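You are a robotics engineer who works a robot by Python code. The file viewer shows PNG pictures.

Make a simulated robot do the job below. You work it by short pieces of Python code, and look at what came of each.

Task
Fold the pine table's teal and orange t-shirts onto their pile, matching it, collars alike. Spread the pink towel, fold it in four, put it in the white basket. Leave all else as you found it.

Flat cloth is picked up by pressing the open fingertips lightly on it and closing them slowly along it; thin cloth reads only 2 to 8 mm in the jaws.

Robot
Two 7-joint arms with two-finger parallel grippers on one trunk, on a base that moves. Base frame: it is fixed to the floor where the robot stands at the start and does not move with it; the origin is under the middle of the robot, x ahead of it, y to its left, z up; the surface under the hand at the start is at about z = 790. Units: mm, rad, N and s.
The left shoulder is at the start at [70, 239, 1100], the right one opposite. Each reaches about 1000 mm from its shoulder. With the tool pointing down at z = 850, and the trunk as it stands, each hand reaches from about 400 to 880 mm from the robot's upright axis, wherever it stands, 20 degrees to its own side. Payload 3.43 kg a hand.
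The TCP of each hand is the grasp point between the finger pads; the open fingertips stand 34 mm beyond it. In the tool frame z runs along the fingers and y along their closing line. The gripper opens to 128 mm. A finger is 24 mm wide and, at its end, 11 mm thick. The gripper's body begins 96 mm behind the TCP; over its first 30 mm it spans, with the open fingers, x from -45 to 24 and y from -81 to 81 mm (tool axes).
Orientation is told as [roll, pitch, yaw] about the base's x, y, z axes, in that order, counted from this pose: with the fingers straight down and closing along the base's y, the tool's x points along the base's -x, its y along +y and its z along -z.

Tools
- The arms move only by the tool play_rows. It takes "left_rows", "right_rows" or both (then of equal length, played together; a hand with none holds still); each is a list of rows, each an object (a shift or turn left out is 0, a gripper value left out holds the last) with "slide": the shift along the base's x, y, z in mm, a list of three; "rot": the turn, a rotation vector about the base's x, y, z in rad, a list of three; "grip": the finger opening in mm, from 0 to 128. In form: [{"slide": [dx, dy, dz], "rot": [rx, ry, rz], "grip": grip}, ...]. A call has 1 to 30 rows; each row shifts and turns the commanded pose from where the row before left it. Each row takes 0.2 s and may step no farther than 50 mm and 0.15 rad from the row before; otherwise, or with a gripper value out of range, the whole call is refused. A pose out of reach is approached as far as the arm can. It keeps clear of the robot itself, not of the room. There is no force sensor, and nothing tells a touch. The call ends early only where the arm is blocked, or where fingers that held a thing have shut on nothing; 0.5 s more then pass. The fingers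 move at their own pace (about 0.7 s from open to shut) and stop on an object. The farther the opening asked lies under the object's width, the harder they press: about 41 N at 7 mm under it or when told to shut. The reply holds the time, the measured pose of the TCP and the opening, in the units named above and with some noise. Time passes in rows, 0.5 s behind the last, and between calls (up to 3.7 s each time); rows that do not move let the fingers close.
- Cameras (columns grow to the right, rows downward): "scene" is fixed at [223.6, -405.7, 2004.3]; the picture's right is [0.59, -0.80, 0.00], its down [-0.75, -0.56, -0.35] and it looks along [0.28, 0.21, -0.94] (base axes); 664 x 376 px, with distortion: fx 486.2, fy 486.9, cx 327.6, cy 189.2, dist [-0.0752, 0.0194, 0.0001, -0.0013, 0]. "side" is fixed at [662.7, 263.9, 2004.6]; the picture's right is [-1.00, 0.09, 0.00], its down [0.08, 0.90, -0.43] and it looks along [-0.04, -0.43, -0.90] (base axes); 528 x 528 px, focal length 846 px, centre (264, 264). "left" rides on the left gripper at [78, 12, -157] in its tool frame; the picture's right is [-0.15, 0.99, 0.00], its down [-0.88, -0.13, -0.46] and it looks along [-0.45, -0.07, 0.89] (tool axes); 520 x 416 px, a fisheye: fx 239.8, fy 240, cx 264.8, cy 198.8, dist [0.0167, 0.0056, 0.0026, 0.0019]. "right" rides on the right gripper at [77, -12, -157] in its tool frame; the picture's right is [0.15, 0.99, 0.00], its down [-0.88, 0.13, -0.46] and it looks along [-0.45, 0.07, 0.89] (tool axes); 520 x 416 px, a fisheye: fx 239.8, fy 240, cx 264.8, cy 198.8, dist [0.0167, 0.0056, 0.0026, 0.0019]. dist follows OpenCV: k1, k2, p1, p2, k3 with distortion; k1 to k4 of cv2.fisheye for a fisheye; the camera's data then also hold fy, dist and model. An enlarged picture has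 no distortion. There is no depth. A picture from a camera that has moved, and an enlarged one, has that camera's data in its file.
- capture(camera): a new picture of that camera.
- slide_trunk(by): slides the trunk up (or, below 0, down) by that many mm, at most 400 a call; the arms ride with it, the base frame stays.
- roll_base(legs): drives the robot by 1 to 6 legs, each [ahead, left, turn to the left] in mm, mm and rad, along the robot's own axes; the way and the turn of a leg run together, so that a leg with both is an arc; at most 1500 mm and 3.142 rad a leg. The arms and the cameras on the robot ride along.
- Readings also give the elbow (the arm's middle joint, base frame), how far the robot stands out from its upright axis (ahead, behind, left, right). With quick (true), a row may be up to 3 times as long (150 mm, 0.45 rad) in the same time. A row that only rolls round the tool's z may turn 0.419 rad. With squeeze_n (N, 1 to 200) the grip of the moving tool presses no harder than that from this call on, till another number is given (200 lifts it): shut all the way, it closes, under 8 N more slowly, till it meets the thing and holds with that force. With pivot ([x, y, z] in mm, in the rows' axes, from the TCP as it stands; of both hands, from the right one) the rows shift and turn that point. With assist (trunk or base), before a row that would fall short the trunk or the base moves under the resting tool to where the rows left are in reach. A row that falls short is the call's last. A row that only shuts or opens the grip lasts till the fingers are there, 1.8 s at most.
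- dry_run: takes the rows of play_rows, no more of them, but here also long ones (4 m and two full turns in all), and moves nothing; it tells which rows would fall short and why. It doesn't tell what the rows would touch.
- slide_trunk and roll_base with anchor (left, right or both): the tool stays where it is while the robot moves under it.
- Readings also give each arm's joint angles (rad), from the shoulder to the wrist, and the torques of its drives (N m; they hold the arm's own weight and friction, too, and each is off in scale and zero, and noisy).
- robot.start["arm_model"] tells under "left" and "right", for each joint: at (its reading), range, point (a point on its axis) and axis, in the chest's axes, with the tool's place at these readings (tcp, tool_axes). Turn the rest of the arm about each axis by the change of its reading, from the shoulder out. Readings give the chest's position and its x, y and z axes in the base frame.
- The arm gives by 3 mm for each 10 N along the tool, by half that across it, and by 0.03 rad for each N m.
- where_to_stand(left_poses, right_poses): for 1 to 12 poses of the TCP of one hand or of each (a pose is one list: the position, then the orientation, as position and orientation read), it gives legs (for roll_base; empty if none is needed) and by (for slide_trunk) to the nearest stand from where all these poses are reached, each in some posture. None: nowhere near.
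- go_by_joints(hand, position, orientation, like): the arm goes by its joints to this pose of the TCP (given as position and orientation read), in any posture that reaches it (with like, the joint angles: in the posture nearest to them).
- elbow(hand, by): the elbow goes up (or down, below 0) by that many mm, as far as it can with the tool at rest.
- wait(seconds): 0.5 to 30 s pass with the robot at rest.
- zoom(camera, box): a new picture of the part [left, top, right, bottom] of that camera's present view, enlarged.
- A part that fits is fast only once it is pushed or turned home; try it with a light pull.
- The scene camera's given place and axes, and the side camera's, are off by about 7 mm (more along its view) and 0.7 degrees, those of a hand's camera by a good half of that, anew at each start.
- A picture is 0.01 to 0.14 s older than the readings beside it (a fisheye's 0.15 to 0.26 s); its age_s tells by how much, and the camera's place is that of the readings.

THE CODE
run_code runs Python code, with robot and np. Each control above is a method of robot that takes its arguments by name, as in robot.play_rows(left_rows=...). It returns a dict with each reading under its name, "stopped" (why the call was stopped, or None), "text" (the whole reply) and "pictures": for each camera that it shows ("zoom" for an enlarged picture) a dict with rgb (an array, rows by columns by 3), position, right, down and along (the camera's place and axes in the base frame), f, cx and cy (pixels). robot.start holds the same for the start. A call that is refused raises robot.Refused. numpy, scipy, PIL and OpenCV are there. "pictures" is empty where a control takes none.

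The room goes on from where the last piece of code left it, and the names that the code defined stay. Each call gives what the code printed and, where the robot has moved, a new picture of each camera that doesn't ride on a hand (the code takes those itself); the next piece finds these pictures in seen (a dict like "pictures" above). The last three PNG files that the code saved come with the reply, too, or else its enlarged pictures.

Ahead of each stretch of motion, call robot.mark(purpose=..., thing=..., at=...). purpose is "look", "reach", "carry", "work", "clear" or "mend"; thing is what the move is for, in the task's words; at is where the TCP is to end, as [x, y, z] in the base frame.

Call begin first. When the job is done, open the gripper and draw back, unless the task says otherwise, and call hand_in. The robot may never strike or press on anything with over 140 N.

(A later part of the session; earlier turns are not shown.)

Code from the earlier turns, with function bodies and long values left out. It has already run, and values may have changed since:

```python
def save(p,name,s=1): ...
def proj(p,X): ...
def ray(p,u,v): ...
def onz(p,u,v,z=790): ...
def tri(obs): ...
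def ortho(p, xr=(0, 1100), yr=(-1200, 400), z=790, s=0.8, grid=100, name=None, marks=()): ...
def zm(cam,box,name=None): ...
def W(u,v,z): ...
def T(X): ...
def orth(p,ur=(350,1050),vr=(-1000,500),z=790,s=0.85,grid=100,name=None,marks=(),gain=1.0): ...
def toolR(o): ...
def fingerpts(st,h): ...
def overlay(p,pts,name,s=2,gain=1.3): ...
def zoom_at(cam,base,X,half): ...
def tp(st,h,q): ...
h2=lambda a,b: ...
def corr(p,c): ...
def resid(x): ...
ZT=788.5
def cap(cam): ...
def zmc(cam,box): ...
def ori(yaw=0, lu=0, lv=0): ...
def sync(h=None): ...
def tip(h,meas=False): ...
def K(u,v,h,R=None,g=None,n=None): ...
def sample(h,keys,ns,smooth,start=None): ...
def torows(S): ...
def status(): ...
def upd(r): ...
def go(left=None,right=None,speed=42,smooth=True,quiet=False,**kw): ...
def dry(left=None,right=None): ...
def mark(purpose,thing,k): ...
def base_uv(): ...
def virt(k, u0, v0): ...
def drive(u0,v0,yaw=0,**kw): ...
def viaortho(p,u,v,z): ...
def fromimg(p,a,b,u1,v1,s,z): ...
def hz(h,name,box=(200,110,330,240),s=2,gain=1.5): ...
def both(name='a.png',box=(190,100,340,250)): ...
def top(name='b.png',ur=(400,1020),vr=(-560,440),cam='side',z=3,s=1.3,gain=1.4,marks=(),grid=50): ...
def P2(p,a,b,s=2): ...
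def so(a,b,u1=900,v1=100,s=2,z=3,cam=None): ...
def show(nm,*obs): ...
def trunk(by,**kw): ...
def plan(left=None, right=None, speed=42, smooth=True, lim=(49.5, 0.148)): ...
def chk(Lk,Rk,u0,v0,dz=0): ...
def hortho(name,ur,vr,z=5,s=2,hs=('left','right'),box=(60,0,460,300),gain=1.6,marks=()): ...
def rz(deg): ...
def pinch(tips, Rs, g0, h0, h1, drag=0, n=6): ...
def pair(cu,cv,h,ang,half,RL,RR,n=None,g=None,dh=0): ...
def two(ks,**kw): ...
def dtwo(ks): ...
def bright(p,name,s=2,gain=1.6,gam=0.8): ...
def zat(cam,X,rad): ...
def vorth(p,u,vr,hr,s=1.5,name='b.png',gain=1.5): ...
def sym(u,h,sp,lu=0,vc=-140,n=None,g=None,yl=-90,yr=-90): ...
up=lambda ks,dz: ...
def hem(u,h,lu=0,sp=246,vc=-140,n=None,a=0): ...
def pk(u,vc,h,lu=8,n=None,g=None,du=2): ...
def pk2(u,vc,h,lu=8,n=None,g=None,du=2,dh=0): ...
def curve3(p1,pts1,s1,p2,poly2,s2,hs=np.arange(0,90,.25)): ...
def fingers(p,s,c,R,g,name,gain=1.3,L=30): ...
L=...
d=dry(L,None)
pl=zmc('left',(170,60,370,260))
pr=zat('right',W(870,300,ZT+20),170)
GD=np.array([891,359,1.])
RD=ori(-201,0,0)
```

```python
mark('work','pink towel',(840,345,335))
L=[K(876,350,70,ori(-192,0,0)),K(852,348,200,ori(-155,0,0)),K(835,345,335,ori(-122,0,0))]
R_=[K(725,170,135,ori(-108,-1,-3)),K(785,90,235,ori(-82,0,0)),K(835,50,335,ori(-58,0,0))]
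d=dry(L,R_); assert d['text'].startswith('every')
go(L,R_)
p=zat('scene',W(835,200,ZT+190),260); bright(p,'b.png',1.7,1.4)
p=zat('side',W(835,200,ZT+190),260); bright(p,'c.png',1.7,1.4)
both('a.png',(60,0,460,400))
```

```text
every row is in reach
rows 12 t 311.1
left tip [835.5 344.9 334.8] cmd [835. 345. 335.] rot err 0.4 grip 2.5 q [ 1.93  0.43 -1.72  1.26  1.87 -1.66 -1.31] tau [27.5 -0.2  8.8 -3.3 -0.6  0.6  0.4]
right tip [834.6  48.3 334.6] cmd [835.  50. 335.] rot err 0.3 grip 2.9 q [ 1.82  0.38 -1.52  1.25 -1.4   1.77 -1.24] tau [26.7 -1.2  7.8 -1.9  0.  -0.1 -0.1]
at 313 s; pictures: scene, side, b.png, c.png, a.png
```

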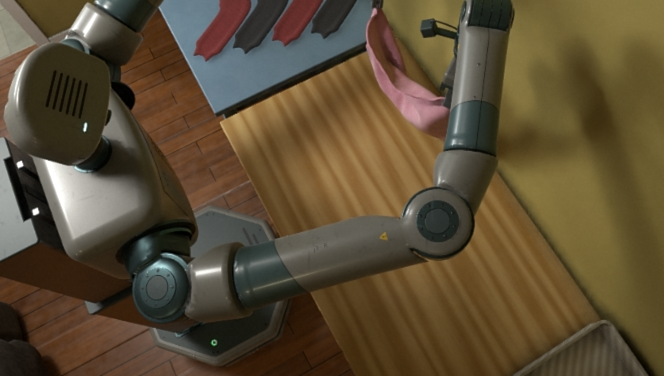

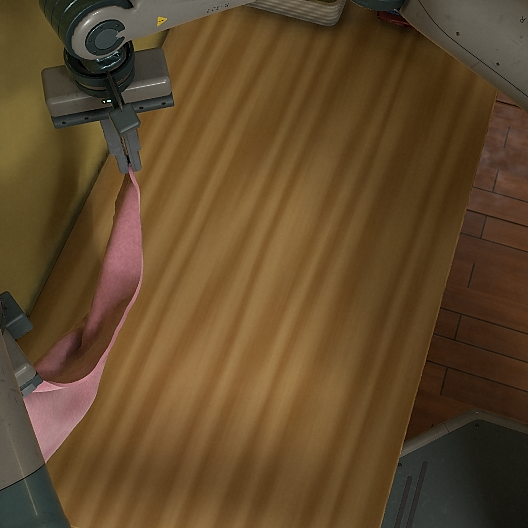

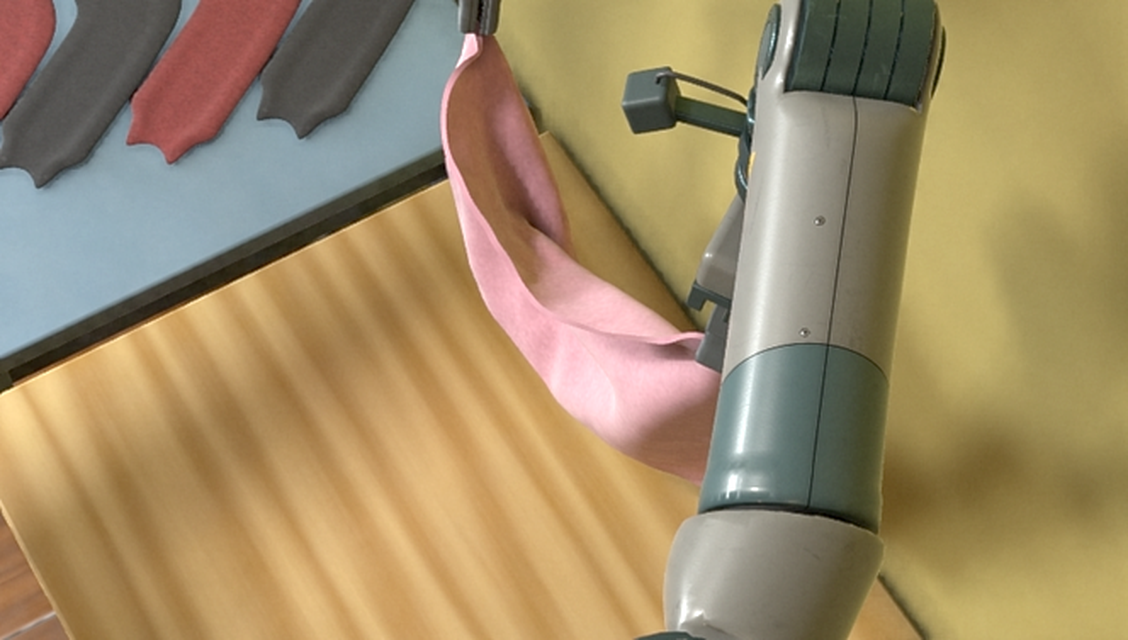

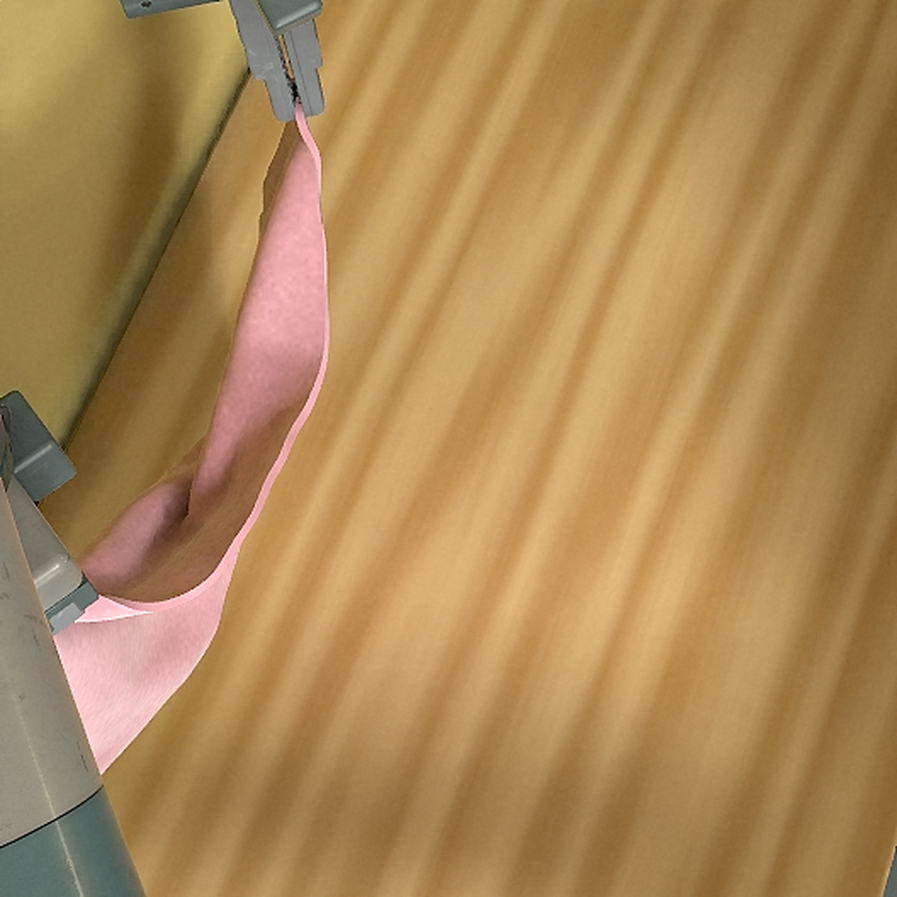

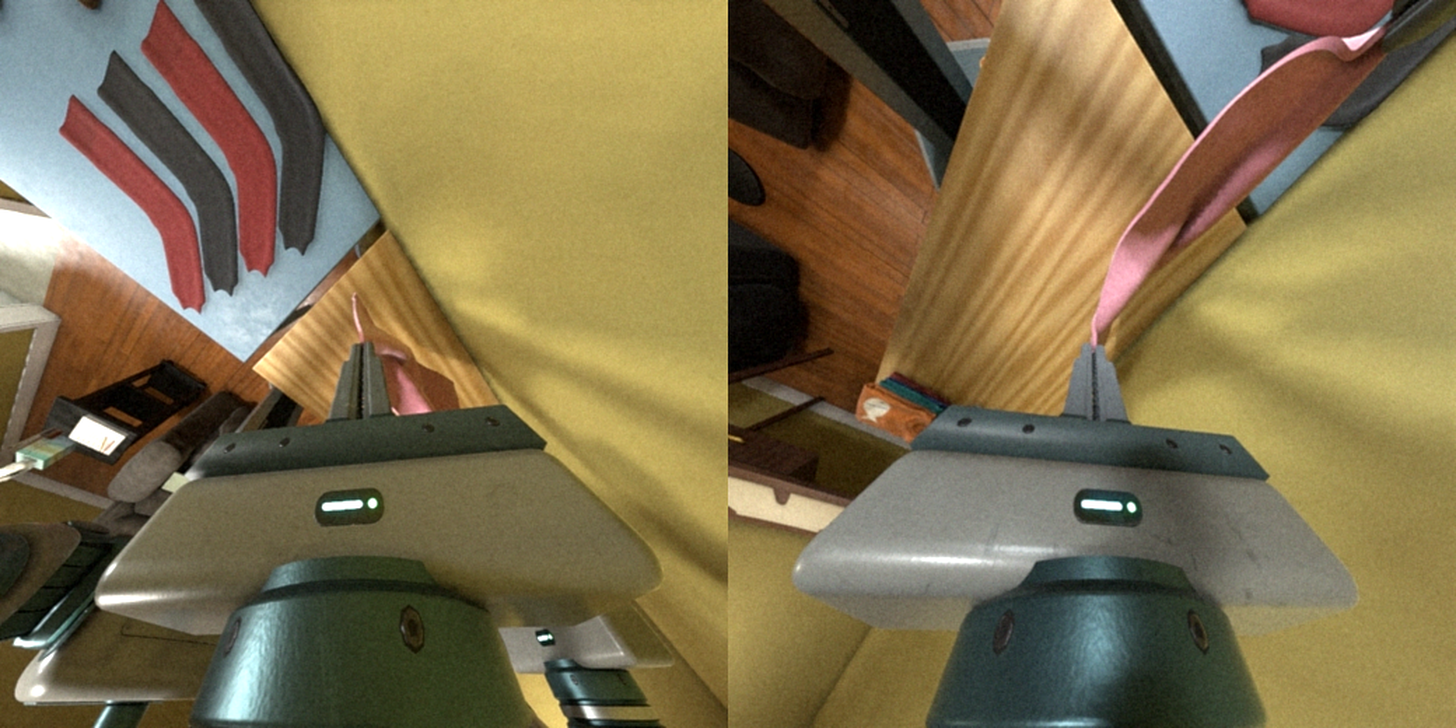

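```python
pb=zat('scene',W(835,200,ZT+190),260);pa=zat('side',W(835,200,ZT+190),260)
e=curve3(pa,[(299,103),(318,160),(323,220),(328,300),(322,370),(300,420),(270,480),(240,540),(215,580),(180,600),(140,606),(100,597)],1.7,pb,[(702,337),(660,343),(610,334),(560,320),(530,295),(500,245),(470,195),(450,150),(444,115),(450,85),(470,55),(478,36)],1.7,hs=np.arange(180,380,.5))
L_=np.linalg.norm(np.diff(np.vstack([tip('right'),e[1:],tip('left')]),axis=0),axis=1);print(L_.round(),L_.sum())
```

```text
(299, 103) [828.6  60.  353. ] 5.6
(318, 160) [814.7  76.7 329. ] 0.1
(323, 220) [805.7  99.3 307.5] 0.1
(328, 300) [792.3 132.9 284.5] 0.1
(322, 370) [783.7 167.  271. ] 0.1
(300, 420) [787.7 192.9 257.5] 0.0
(270, 480) [787.  232.  265.5] 0.0
(240, 540) [788.4 267.6 266.5] 0.4
(215, 580) [801.  284.7 237. ] 0.7
(180, 600) [793.  314.6 302. ] 0.0
(140, 606) [806.  326.3 314.5] 0.1
(100, 597) [821.5 331.1 327.5] 0.1
[34. 32. 43. 38. 30. 40. 36. 36. 72. 21. 21. 21.] 423.58038290417767
at 314 s; pictures: 807_zoom.png, 809_zoom.png
```

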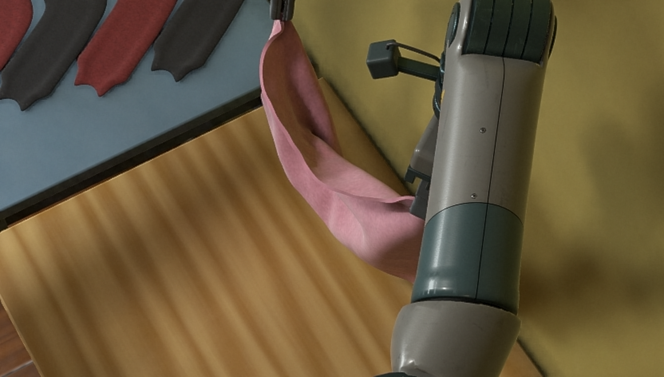

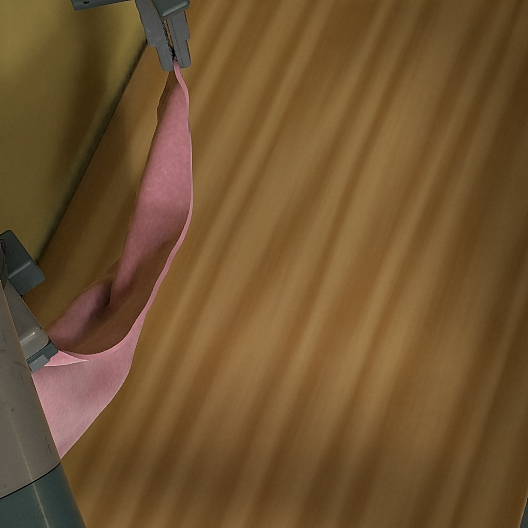

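```python
go([K(850,338,325,ori(-118,0,0),n=2)],[K(850,-14,325,ori(-62,0,0),n=2)])
pb=zat('scene',W(845,170,ZT+190),280); bright(pb,'b.png',1.7,1.4)
pa=zat('side',W(845,170,ZT+190),280); bright(pa,'c.png',1.7,1.4)
both('a.png',(60,0,460,400))
```

```text
rows 2 t 314.9
left tip [849.9 338.3 324.5] cmd [850. 338. 325.] rot err 0.5 grip 2.5 q [ 1.92  0.39 -1.75  1.2   1.88 -1.64 -1.27] tau [27.4  0.4  8.  -3.3 -0.7  0.8  0.4]
right tip [849.3 -14.9 324.3] cmd [850. -14. 325.] rot err 0.3 grip 2.9 q [ 1.81  0.47 -1.54  1.23 -1.42  1.77 -1.29] tau [27.1 -0.2  7.5 -2.3 -0.1  0.1 -0.1]
at 316 s; pictures: scene, side, b.png, c.png, a.png
```

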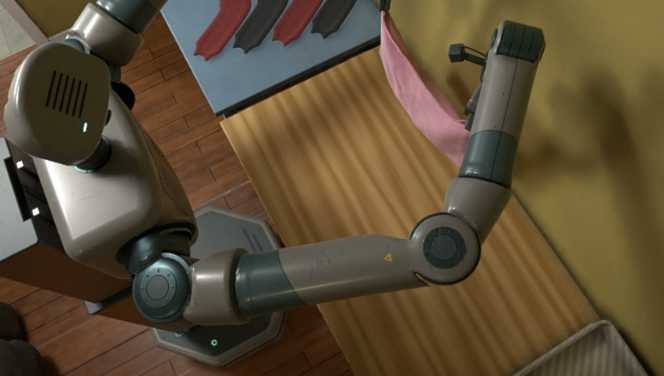

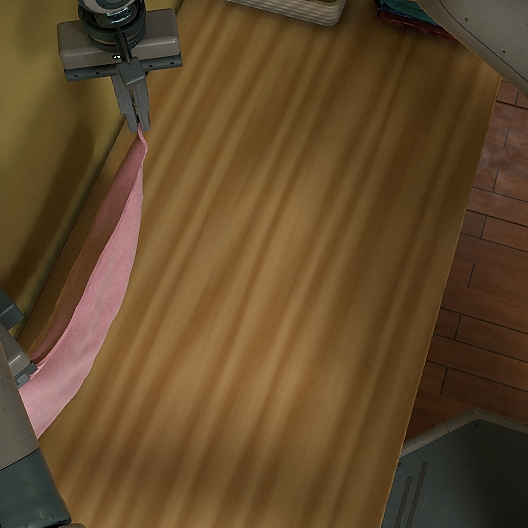

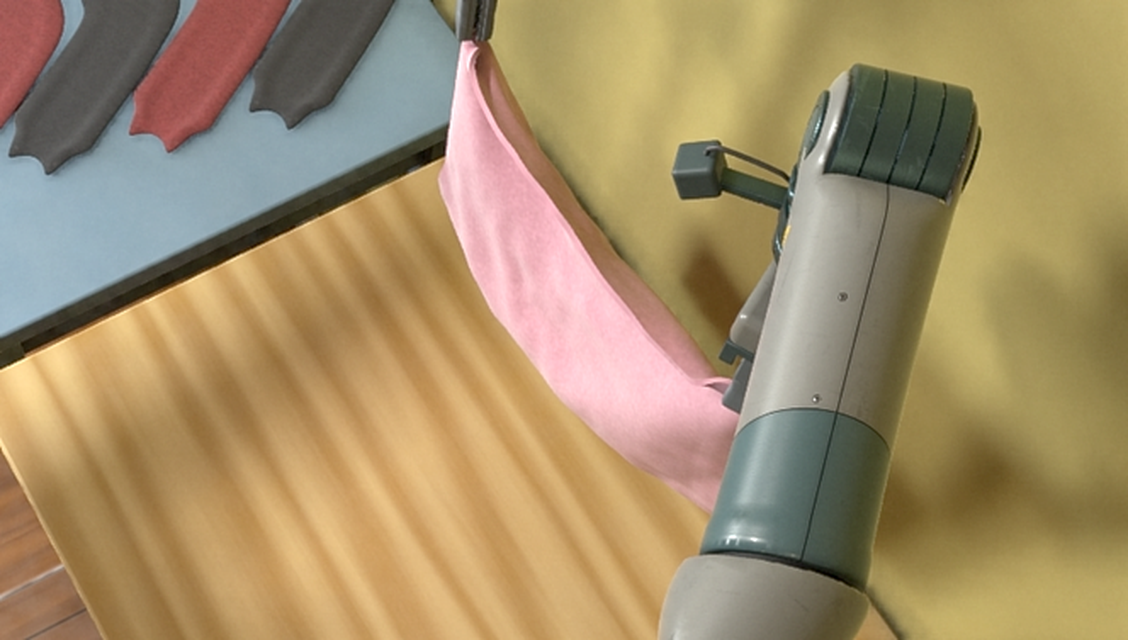

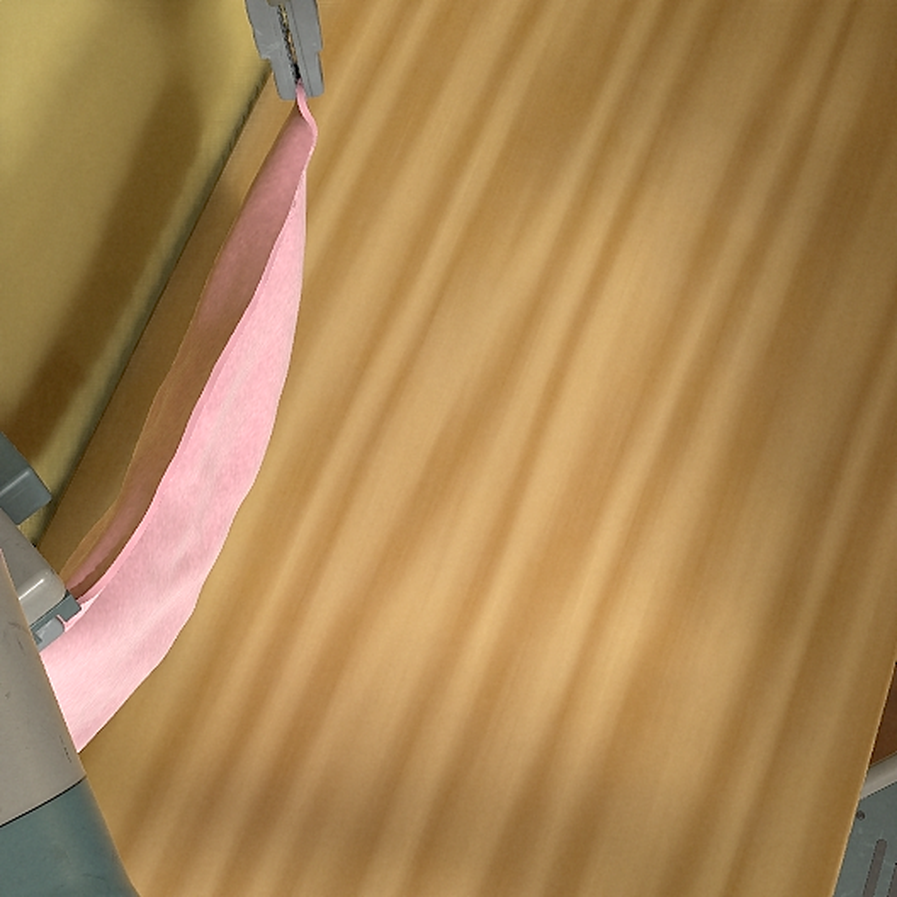

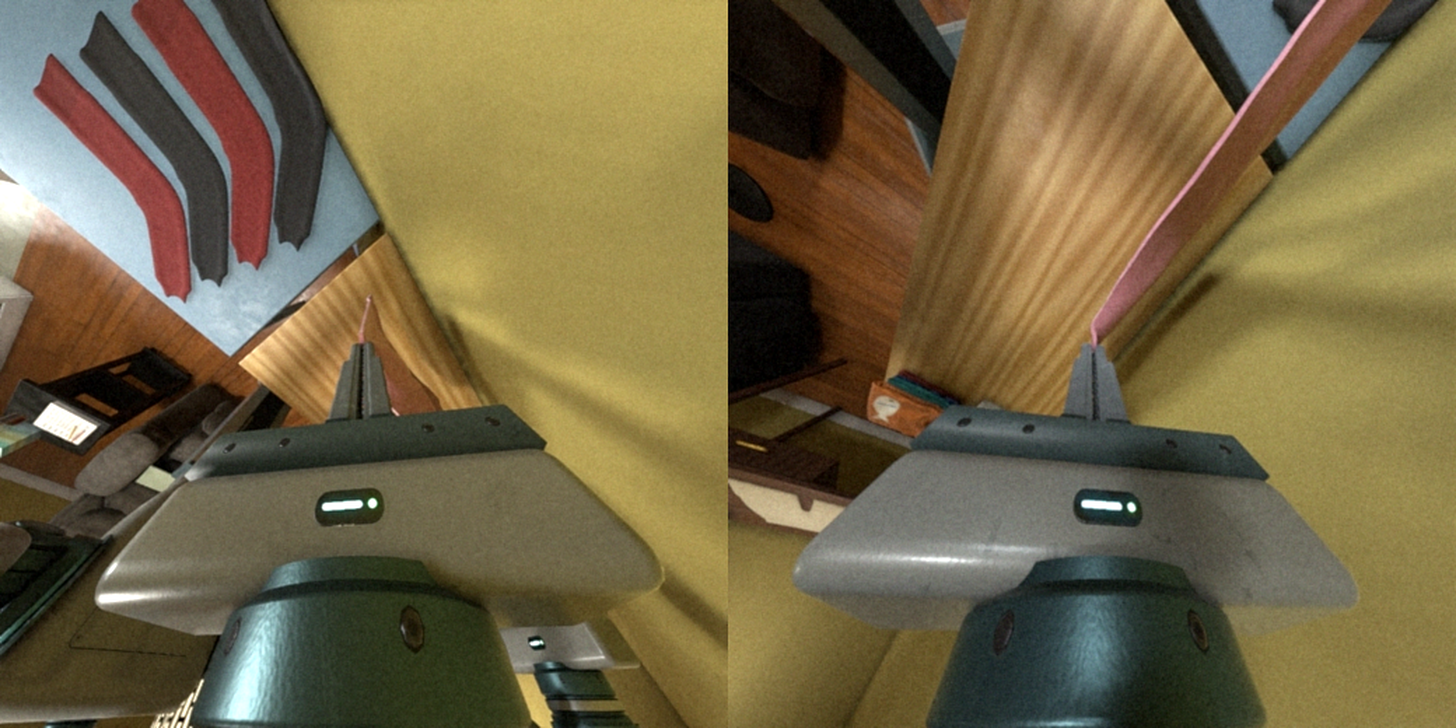

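```python
e=curve3(pa,[(315,135),(303,180),(285,240),(250,305),(205,385),(170,465),(135,535),(105,585),(80,610)],1.7,pb,[(728,383),(708,382),(690,378),(650,335),(600,275),(560,210),(520,160),(490,110),(474,70),(472,52)],1.7,hs=np.arange(240,350,.5))
L_=np.linalg.norm(np.diff(np.vstack([tip('right'),e,tip('left')]),axis=0),axis=1);print(L_.round(),L_.sum())
e=curve3(pa,[(300,290),(285,380),(260,470),(230,530),(195,610),(160,665),(110,720),(78,750)],1.7,pb,[(712,512),(650,472),(610,448),(555,395),(510,335),(475,275),(455,220),(440,178)],1.7,hs=np.arange(0,150,.5))
```

```text
(315, 135) [830.7  15.  323.5] 0.1
(303, 180) [828.  42. 317.] 0.1
(285, 240) [819.7  85.6 324.5] 0.1
(250, 305) [832.9 117.4 295. ] 0.1
(205, 385) [844.3 164.5 274.5] 0.1
(170, 465) [836.5 221.8 292. ] 0.0
(135, 535) [838.6 264.7 289. ] 0.1
(105, 585) [839.5 297.4 295.5] 0.0
(80, 610) [838.3 318.8 316. ] 0.0
[35. 28. 45. 45. 53. 60. 43. 33. 30. 24.] 396.4565438630942
(300, 290) [876.3  11.   97.5] 0.1
(285, 380) [870.4  65.2  63.5] 0.2
(260, 470) [871.3 122.2  28. ] 0.1
(230, 530) [882.2 162.5   0. ] 3.3
(195, 610) [881.6 225.2   0. ] 5.5
(160, 665) [840.3 299.1 149.5] 8.3
(110, 720) [854.8 339.6 149. ] 11.0
(78, 750) [875.9 357.9 117.5] 15.3
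at 316 s; pictures: none, as the robot has not moved
```

```python
def tw(u,h,lu=0,a=0,sp=357,vc=162,n=None,g=None):
    return (K(u,vc+sp/2,h,ori(-118-a,lu,0),g,n),K(u,vc-sp/2,h,ori(-62+a,lu,0),g,n))
mark('work','pink towel',(548,340,12))
ks=[tw(838,268,0,2,354),tw(775,200,-4,6),tw(690,115,-8,11),tw(610,50,-10,15),tw(550,14,-10,17)]
d=dtwo(ks); assert d['text'].startswith('every')
two(ks,speed=36)
top('t2.png',(480,920),(-80,420),cam='scene',s=1.8)
top('t1.png',(480,920),(-80,420),cam='side',s=1.8)
both('a.png',(130,60,400,330))
```

```text
every row is in reach
rows 14 t 320.2
left tip [550.1 340.3  14. ] cmd [550.  340.5  14. ] rot err 0.4 grip 2.5 q [ 1.52  0.64 -2.06  2.41  0.96 -1.31 -0.46] tau [19.4  0.3  6.5  2.1 -0.6  0.8  0.2]
right tip [549.2 -17.7  13.7] cmd [550.  -16.5  14. ] rot err 0.2 grip 2.9 q [ 1.33  0.83 -1.83  2.44 -2.2   1.44 -0.66] tau [16.1  3.2  5.9  3.3 -0.   0.  -0.1]
at 320 s; pictures: scene, side, t2.png, t1.png, a.png
```

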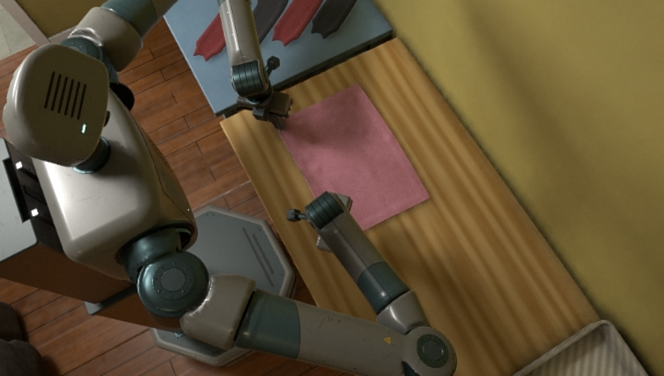

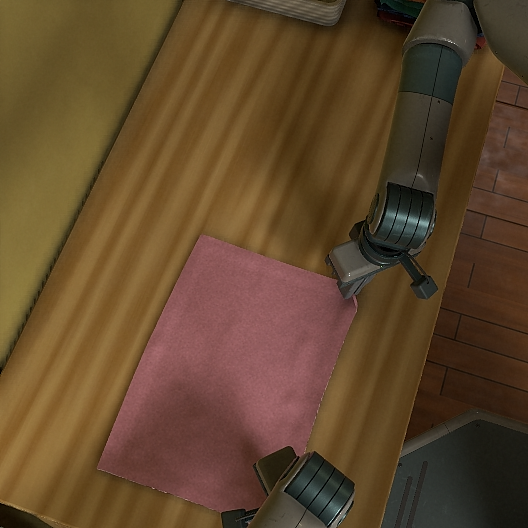

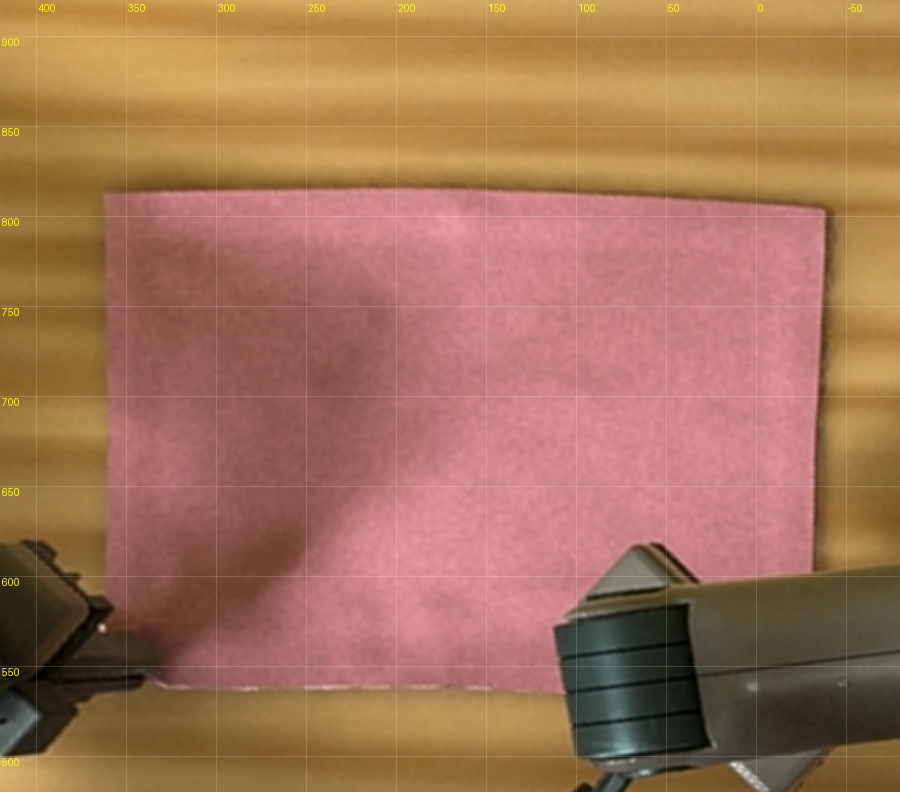

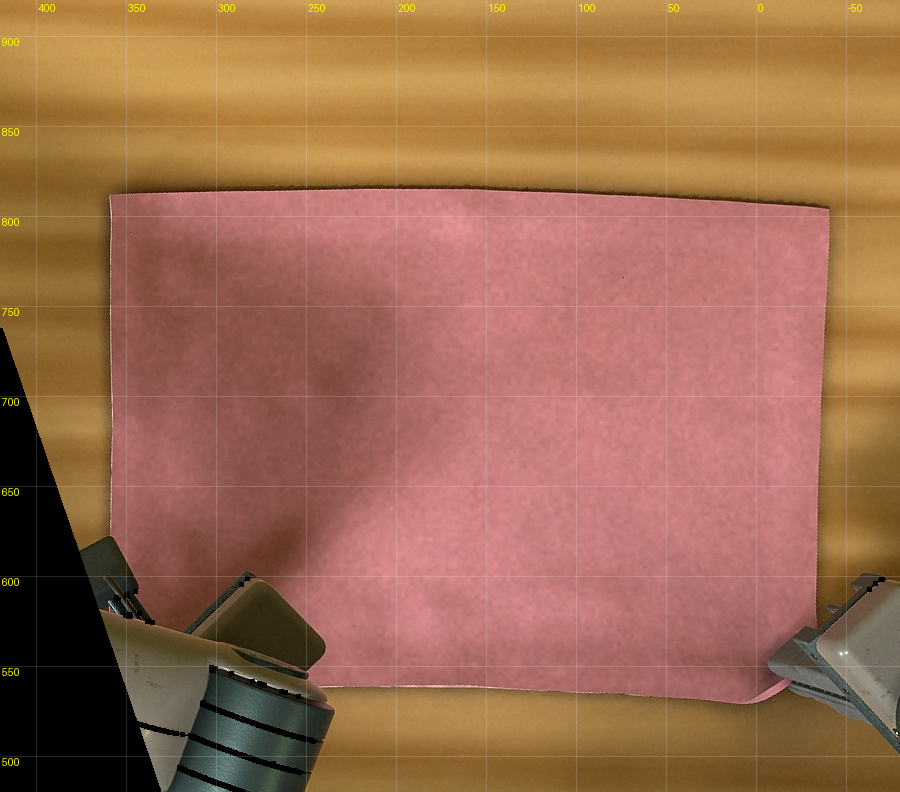

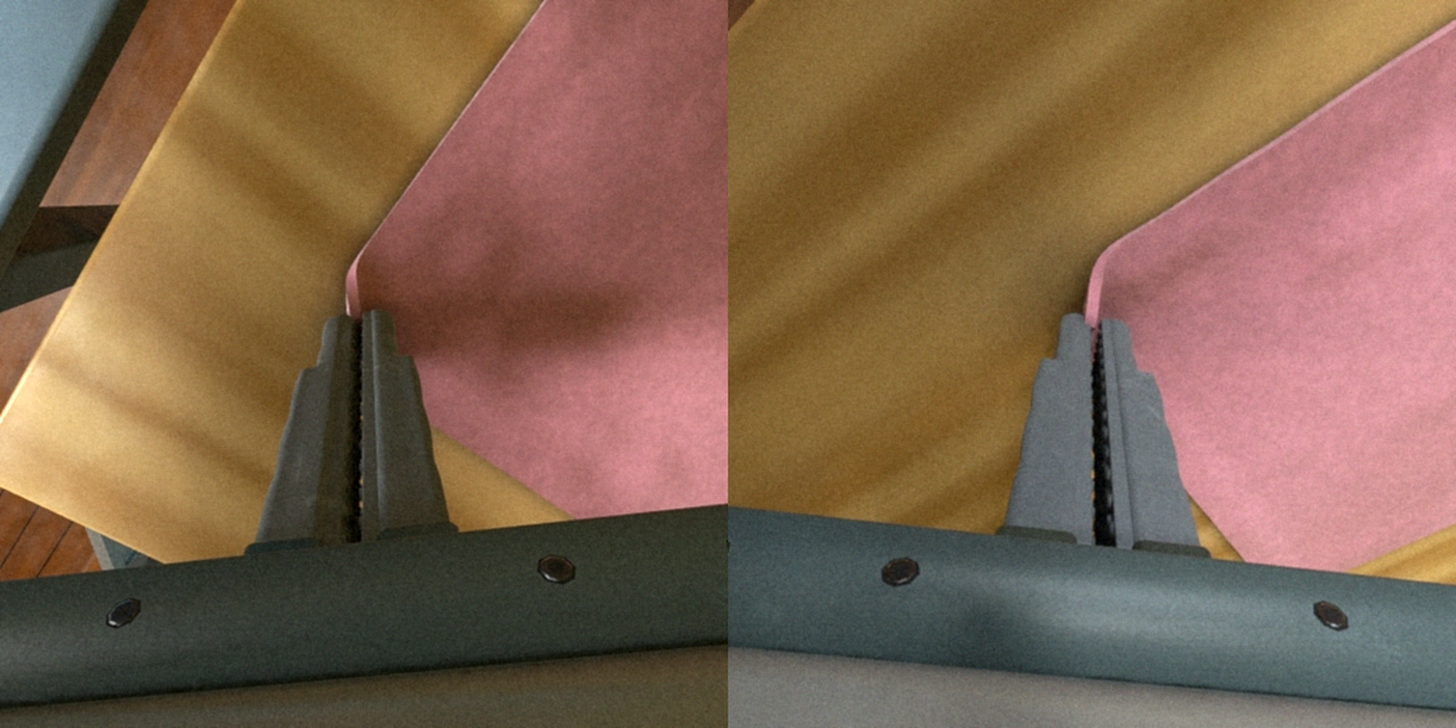

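```python
mark('clear','pink towel',(536,354,45))
L=[K(549,341.5,11,None,None,n=1),K(538,352.5,12,None,38,n=4),K(537,353.5,16,None,38,n=1),K(548,353,60,ori(-128,-6,0),38,n=2)]
R_=[K(549,-17.5,11,None,None,n=1),K(538,-28.5,12,None,38,n=4),K(537,-29.5,16,None,38,n=1),K(548,-29,60,ori(-52,-6,0),38,n=2)]
L2=[K(680,350,85,ori(-105,-2,0),38),K(798,346,42,ori(-90,0,0),38)]
R2=[K(676,-28,85,ori(-75,-2,0),38),K(790,-27,42,ori(-92,0,0),38)]
d=dry(L+L2,R_+R2); assert d['text'].startswith('every')
go(L,R_,smooth=False,quiet=True)
mark('reach','pink towel',(798,346,2))
go(L2,R2)
top('t2.png',(480,920),(-80,420),cam='scene',s=1.8)
top('t1.png',(480,920),(-80,420),cam='side',s=1.8)
hortho('c.png',(480,860),(-80,420),z=4,s=1.5,hs=('left','right'),box=(0,0,520,416),gain=1.3)
```

```text
every row is in reach
rows 8 t 324.7
left tip [797.4 345.5  41.8] cmd [798. 346.  42.] rot err 0.2 grip 37.4 q [ 1.55  0.5  -1.86  1.49  1.57 -1.26 -0.57] tau [26.7  1.4  8.1 -1.3 -0.7  0.8  0.2]
right tip [789.1 -28.3  41.4] cmd [790. -27.  42.] rot err 0.2 grip 38.2 q [ 1.41  0.61 -1.63  1.54 -1.7   1.41 -0.59] tau [24.   0.9  8.2 -0.1 -0.1  0.   0. ]
at 325 s; pictures: scene, side, t2.png, t1.png, c.png
```

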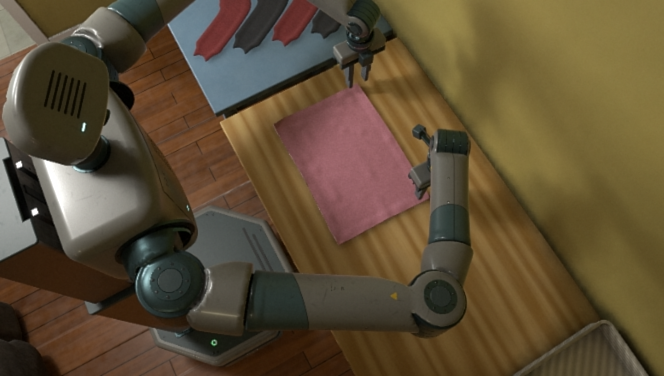

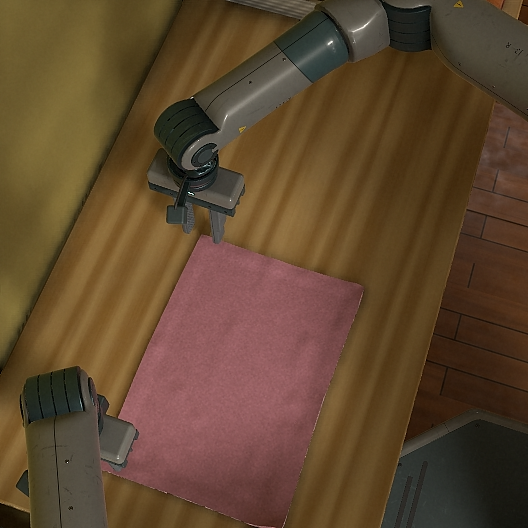

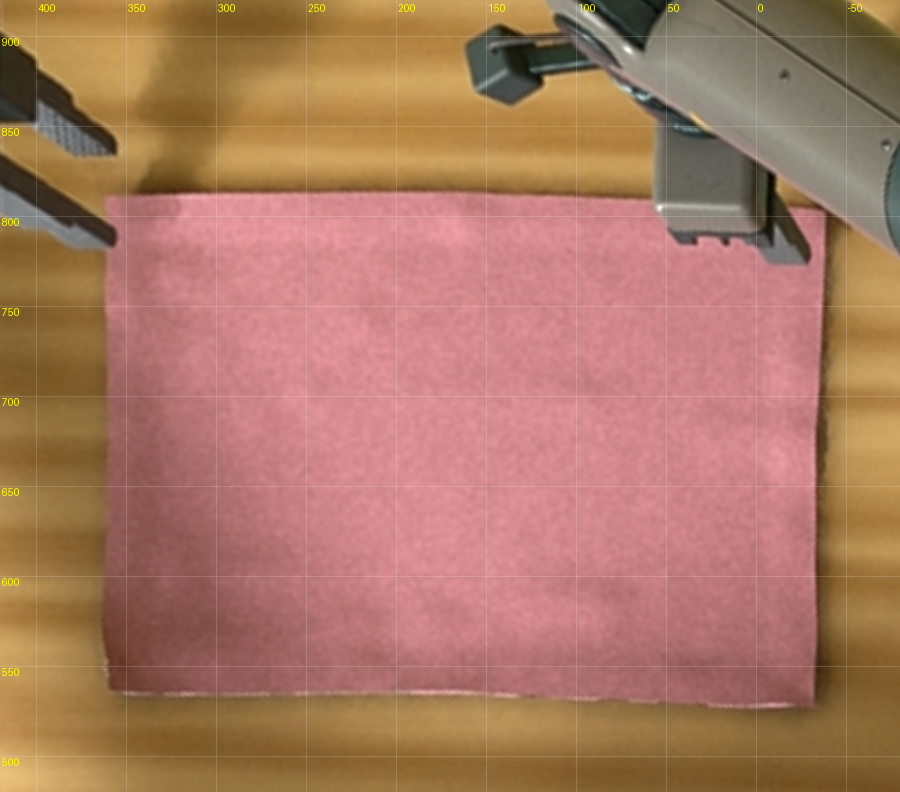

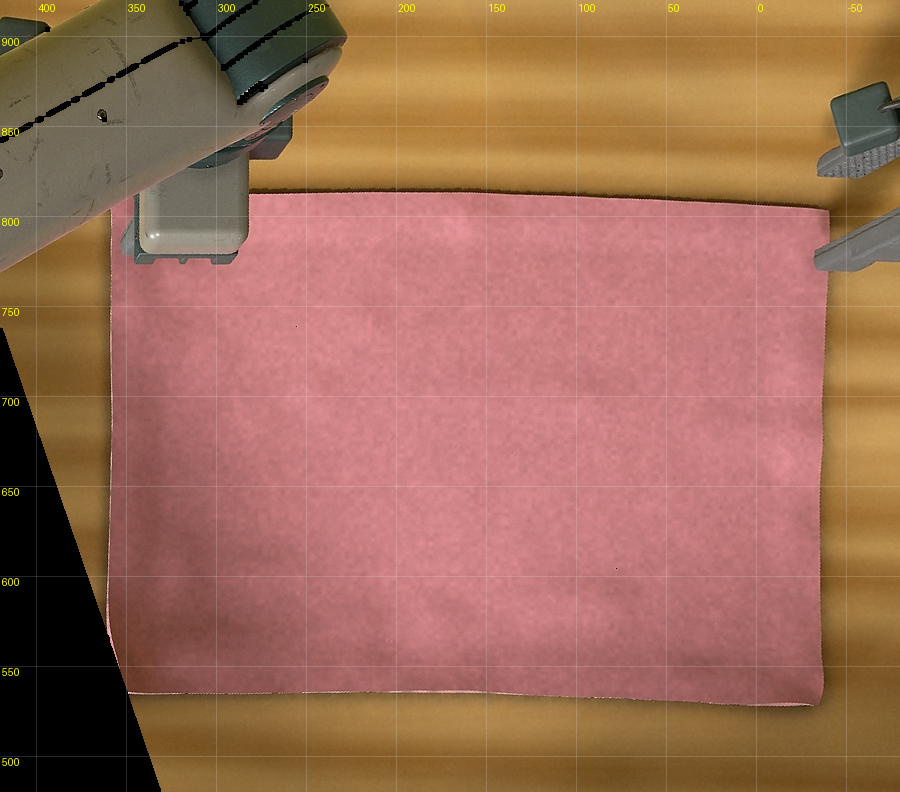

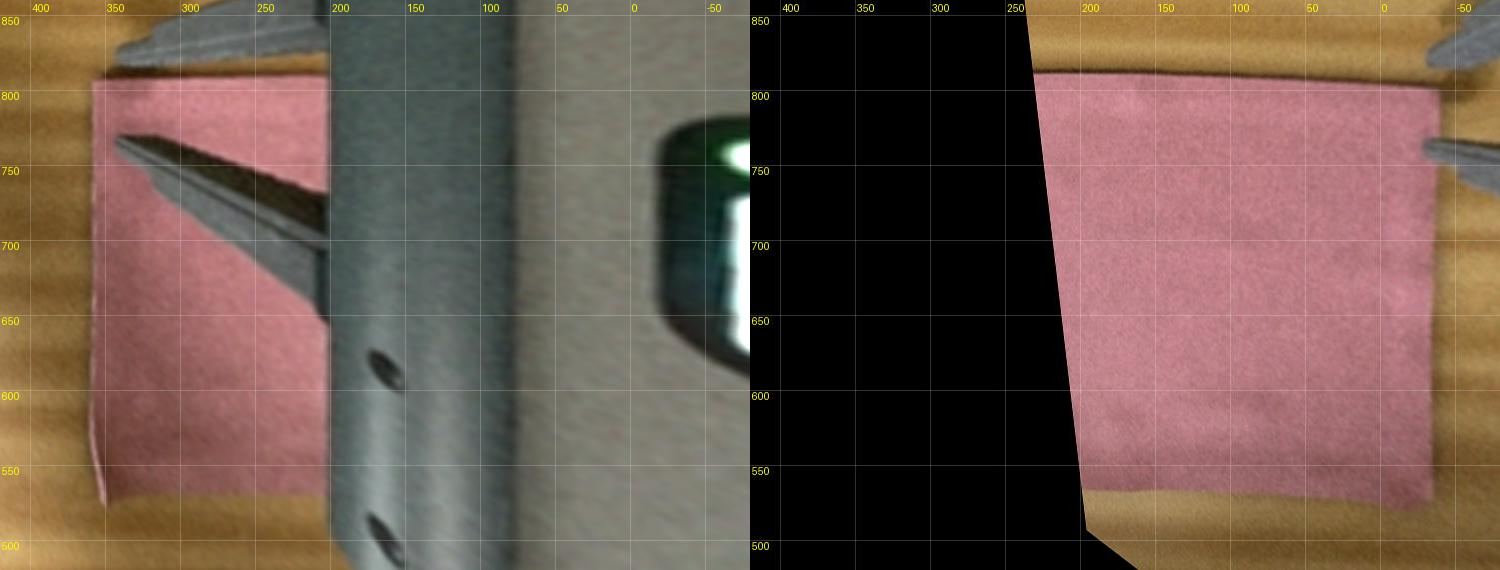

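```python
go([K(795.5,346,14,None,38,n=2),K(795.5,346,1,None,38,n=2)],[K(789,-26,14,None,38,n=2),K(789,-26,1,None,38,n=2)],smooth=False)
both('b.png',(190,100,350,260))
mark('work','pink towel',(778,346,1))
go(**pinch({'left':(795.5,346,(-1,0)),'right':(789,-26,(-1,0.035))},{},38,1,1,0,5),smooth=False)
both('a.png',(190,100,350,260))
top('t1.png',(480,920),(-80,420),cam='side',s=1.8)
```

```text
rows 4 t 326.1
left tip [795.4 345.5   4.4] cmd [795.5 346.    1. ] rot err 0.2 grip 37.8 q [ 1.51  0.48 -1.89  1.46  1.55 -1.22 -0.58] tau [23.3  1.5  6.2 -2.2 -0.9  1.   0.2]
right tip [788.6 -27.2   4.3] cmd [789. -26.   1.] rot err 0.2 grip 38.5 q [ 1.37  0.6  -1.66  1.5  -1.73  1.36 -0.6 ] tau [20.7  0.7  5.5 -0.2 -0.  -0.4 -0. ]
rows 8 t 332.6
left tip [779.8 345.1   4.5] cmd [778.5 346.    1. ] rot err 0.5 grip 4.0 q [ 1.51  0.51 -1.89  1.53  1.52 -1.21 -0.52] tau [21.6  2.   4.8 -1.  -0.4  0.3  0.2]
right tip [772.9 -25.7   4.4] cmd [772.  -25.4   1. ] rot err 0.3 grip 6.1 q [ 1.37  0.62 -1.67  1.58 -1.74  1.36 -0.55] tau [19.   2.   5.   0.5  0.4  0.4 -0. ]
at 333 s; pictures: scene, side, b.png, a.png, t1.png
```

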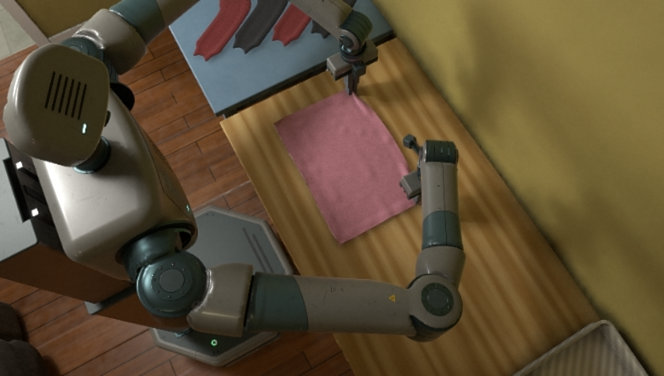

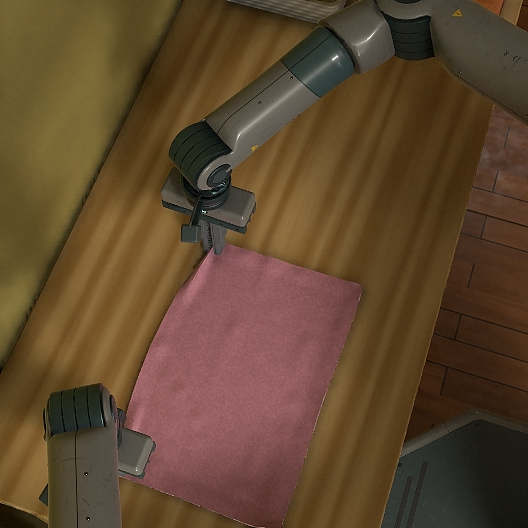

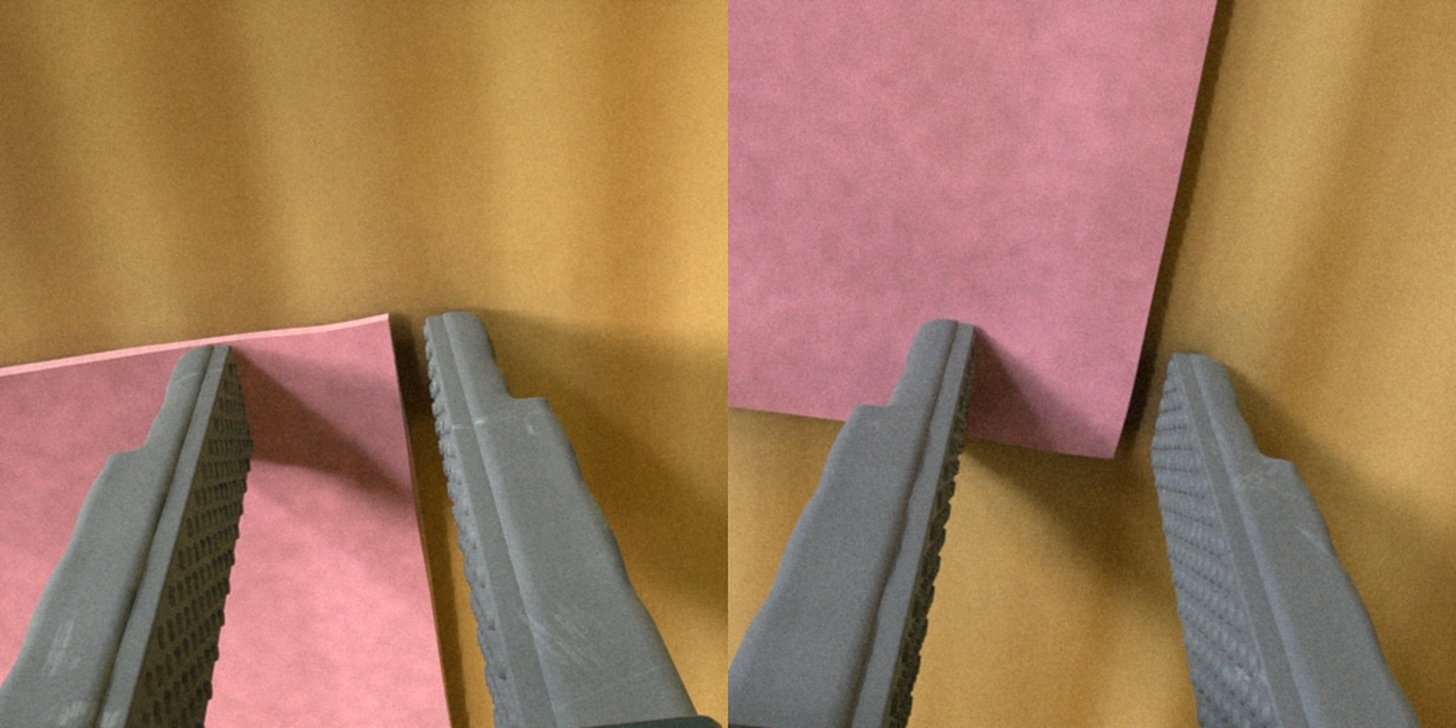

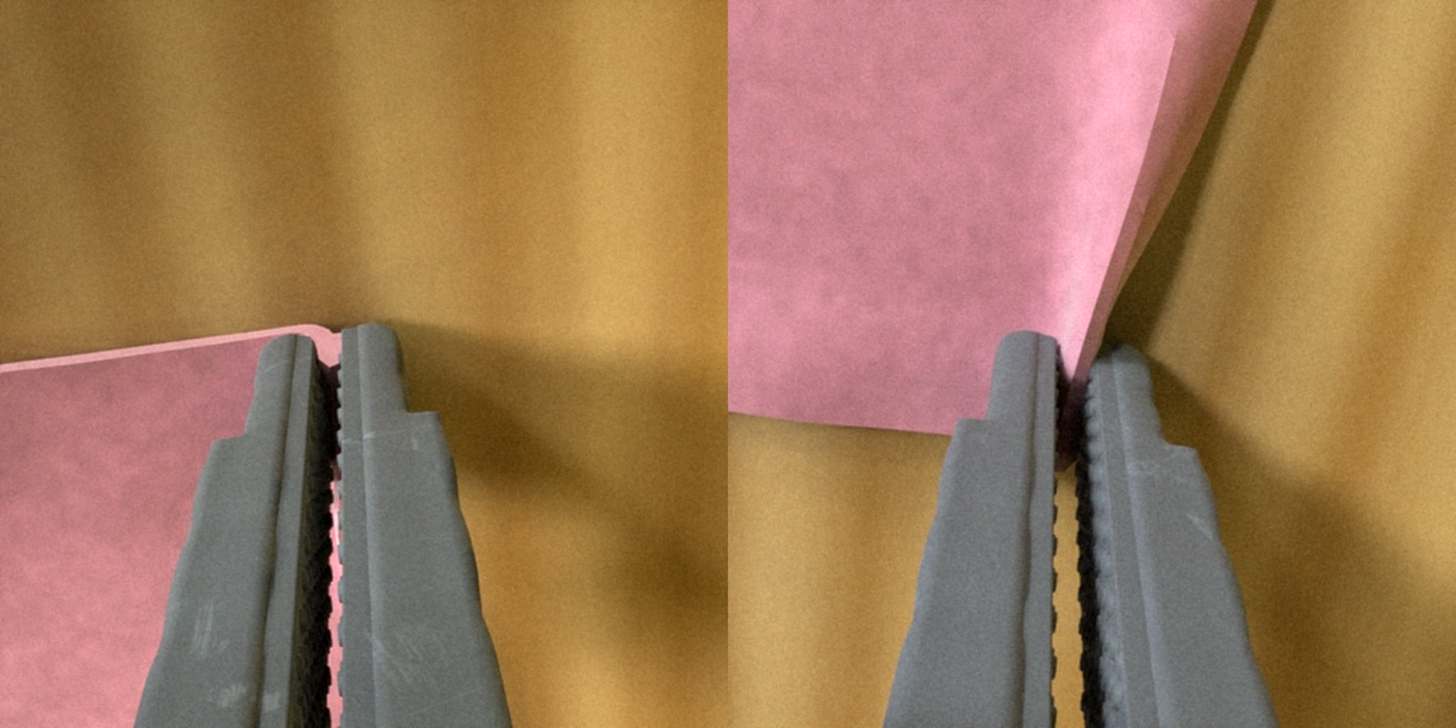

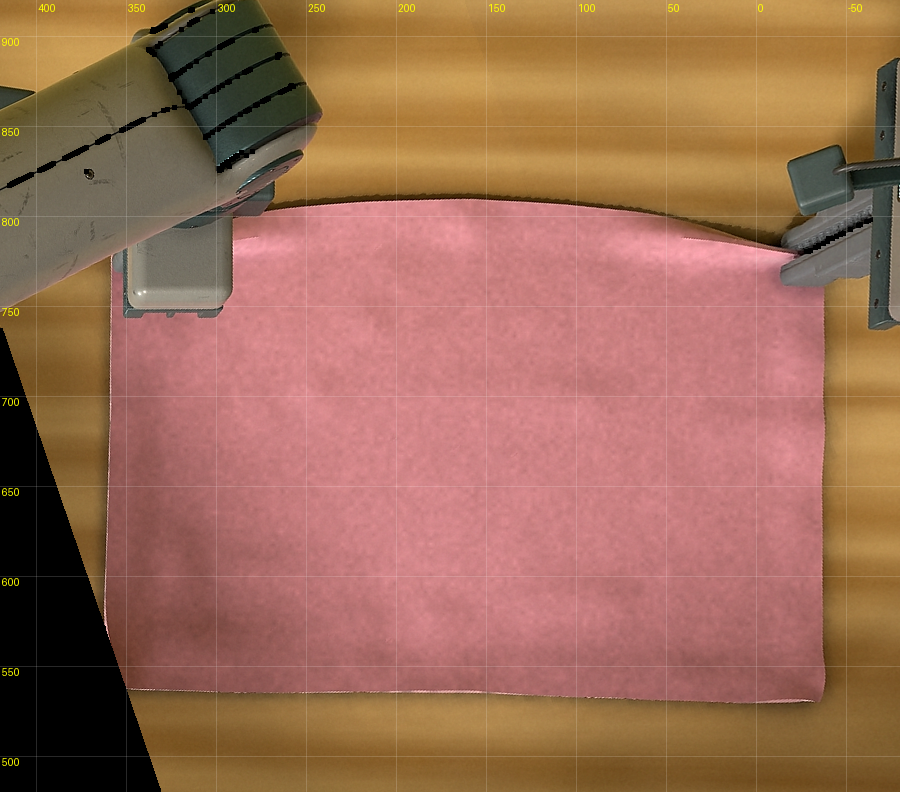

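```python
def f1(u,h,lu,n=None,g=None,s=1): return (K(u+3,346+1.5*s,h,ori(-90,lu,0),g,n),K(u-3,-25.4+1.5*s,h,ori(-91,lu,0),g,n))
for lu in (-30,-25,-20):
    print(lu);d=dtwo([f1(750,55,-5),f1(680,92,-12),f1(600,65,-17),f1(560,20,lu),f1(535,20,-8)])
```

```text
-30
left hand would fall short: row 4, 5 (row 4: joint 4 at its end (1 is at the shoulder); short by 26.0 mm and 0.087 rad; another posture of the arm reaches the last pose; with assist the robot looks for a place from which the rows are in reach)
right hand would fall short: row 4, 5 (row 4: joint 4 at its end (1 is at the shoulder); short by 41.0 mm and 0.14 rad; another posture of the arm reaches the last pose; with assist the robot looks for a place from which the rows are in reach)
-25
left hand would fall short: row 4 (row 4: joint 4 at its end (1 is at the shoulder); short by 8.0 mm and 0.017 rad; another posture of the arm reaches the last pose; with assist the robot looks for a place from which the rows are in reach)
right hand would fall short: row 4, 5 (row 4: joint 4 at its end (1 is at the shoulder); short by 30.0 mm and 0.07 rad; another posture of the arm reaches the last pose; with assist the robot looks for a place from which the rows are in reach)
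-20
right hand would fall short: row 4 (row 4: joint 4 at its end (1 is at the shoulder); short by 6.0 mm and 0.0 rad; another posture of the arm reaches the last pose; with assist the robot looks for a place from which the rows are in reach)
at 333 s; pictures: scene, side
```

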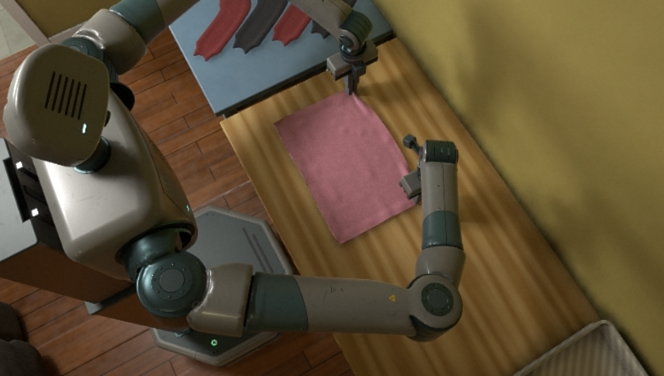

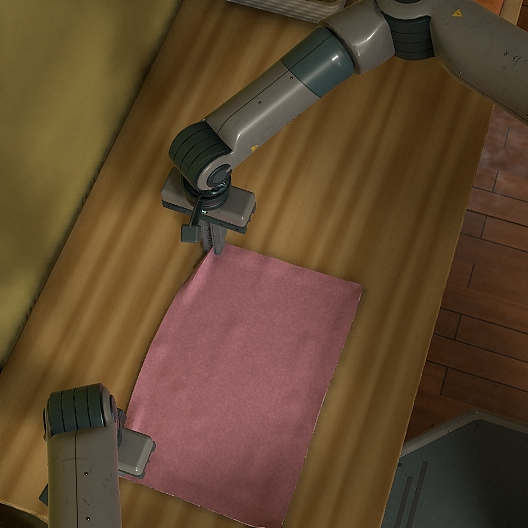

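```python
p=cap('scene')
for px in [(40,345),(30,305),(5,285),(70,375)]:
    print(px,[np.round(T(onz(p,*px,z))[:2]) for z in (0,400,650)])
ks=[f1(620,75,-24),f1(560,22,-38),f1(535,20,-12)]
chk([k[0] for k in ks],[k[1] for k in ks],50,182)
```

```text
(40, 345) [array([-633.,  346.]), array([-434.,  222.]), array([-310.,  144.])]
(30, 305) [array([-621.,  521.]), array([-424.,  362.]), array([-301.,  262.])]
(5, 285) [array([-693.,  654.]), array([-482.,  469.]), array([-351.,  353.])]
(70, 375) [array([-561.,  178.]), array([-376.,   87.]), array([-261.,   30.])]
every row is in reach
at 333 s; pictures: scene, side
```

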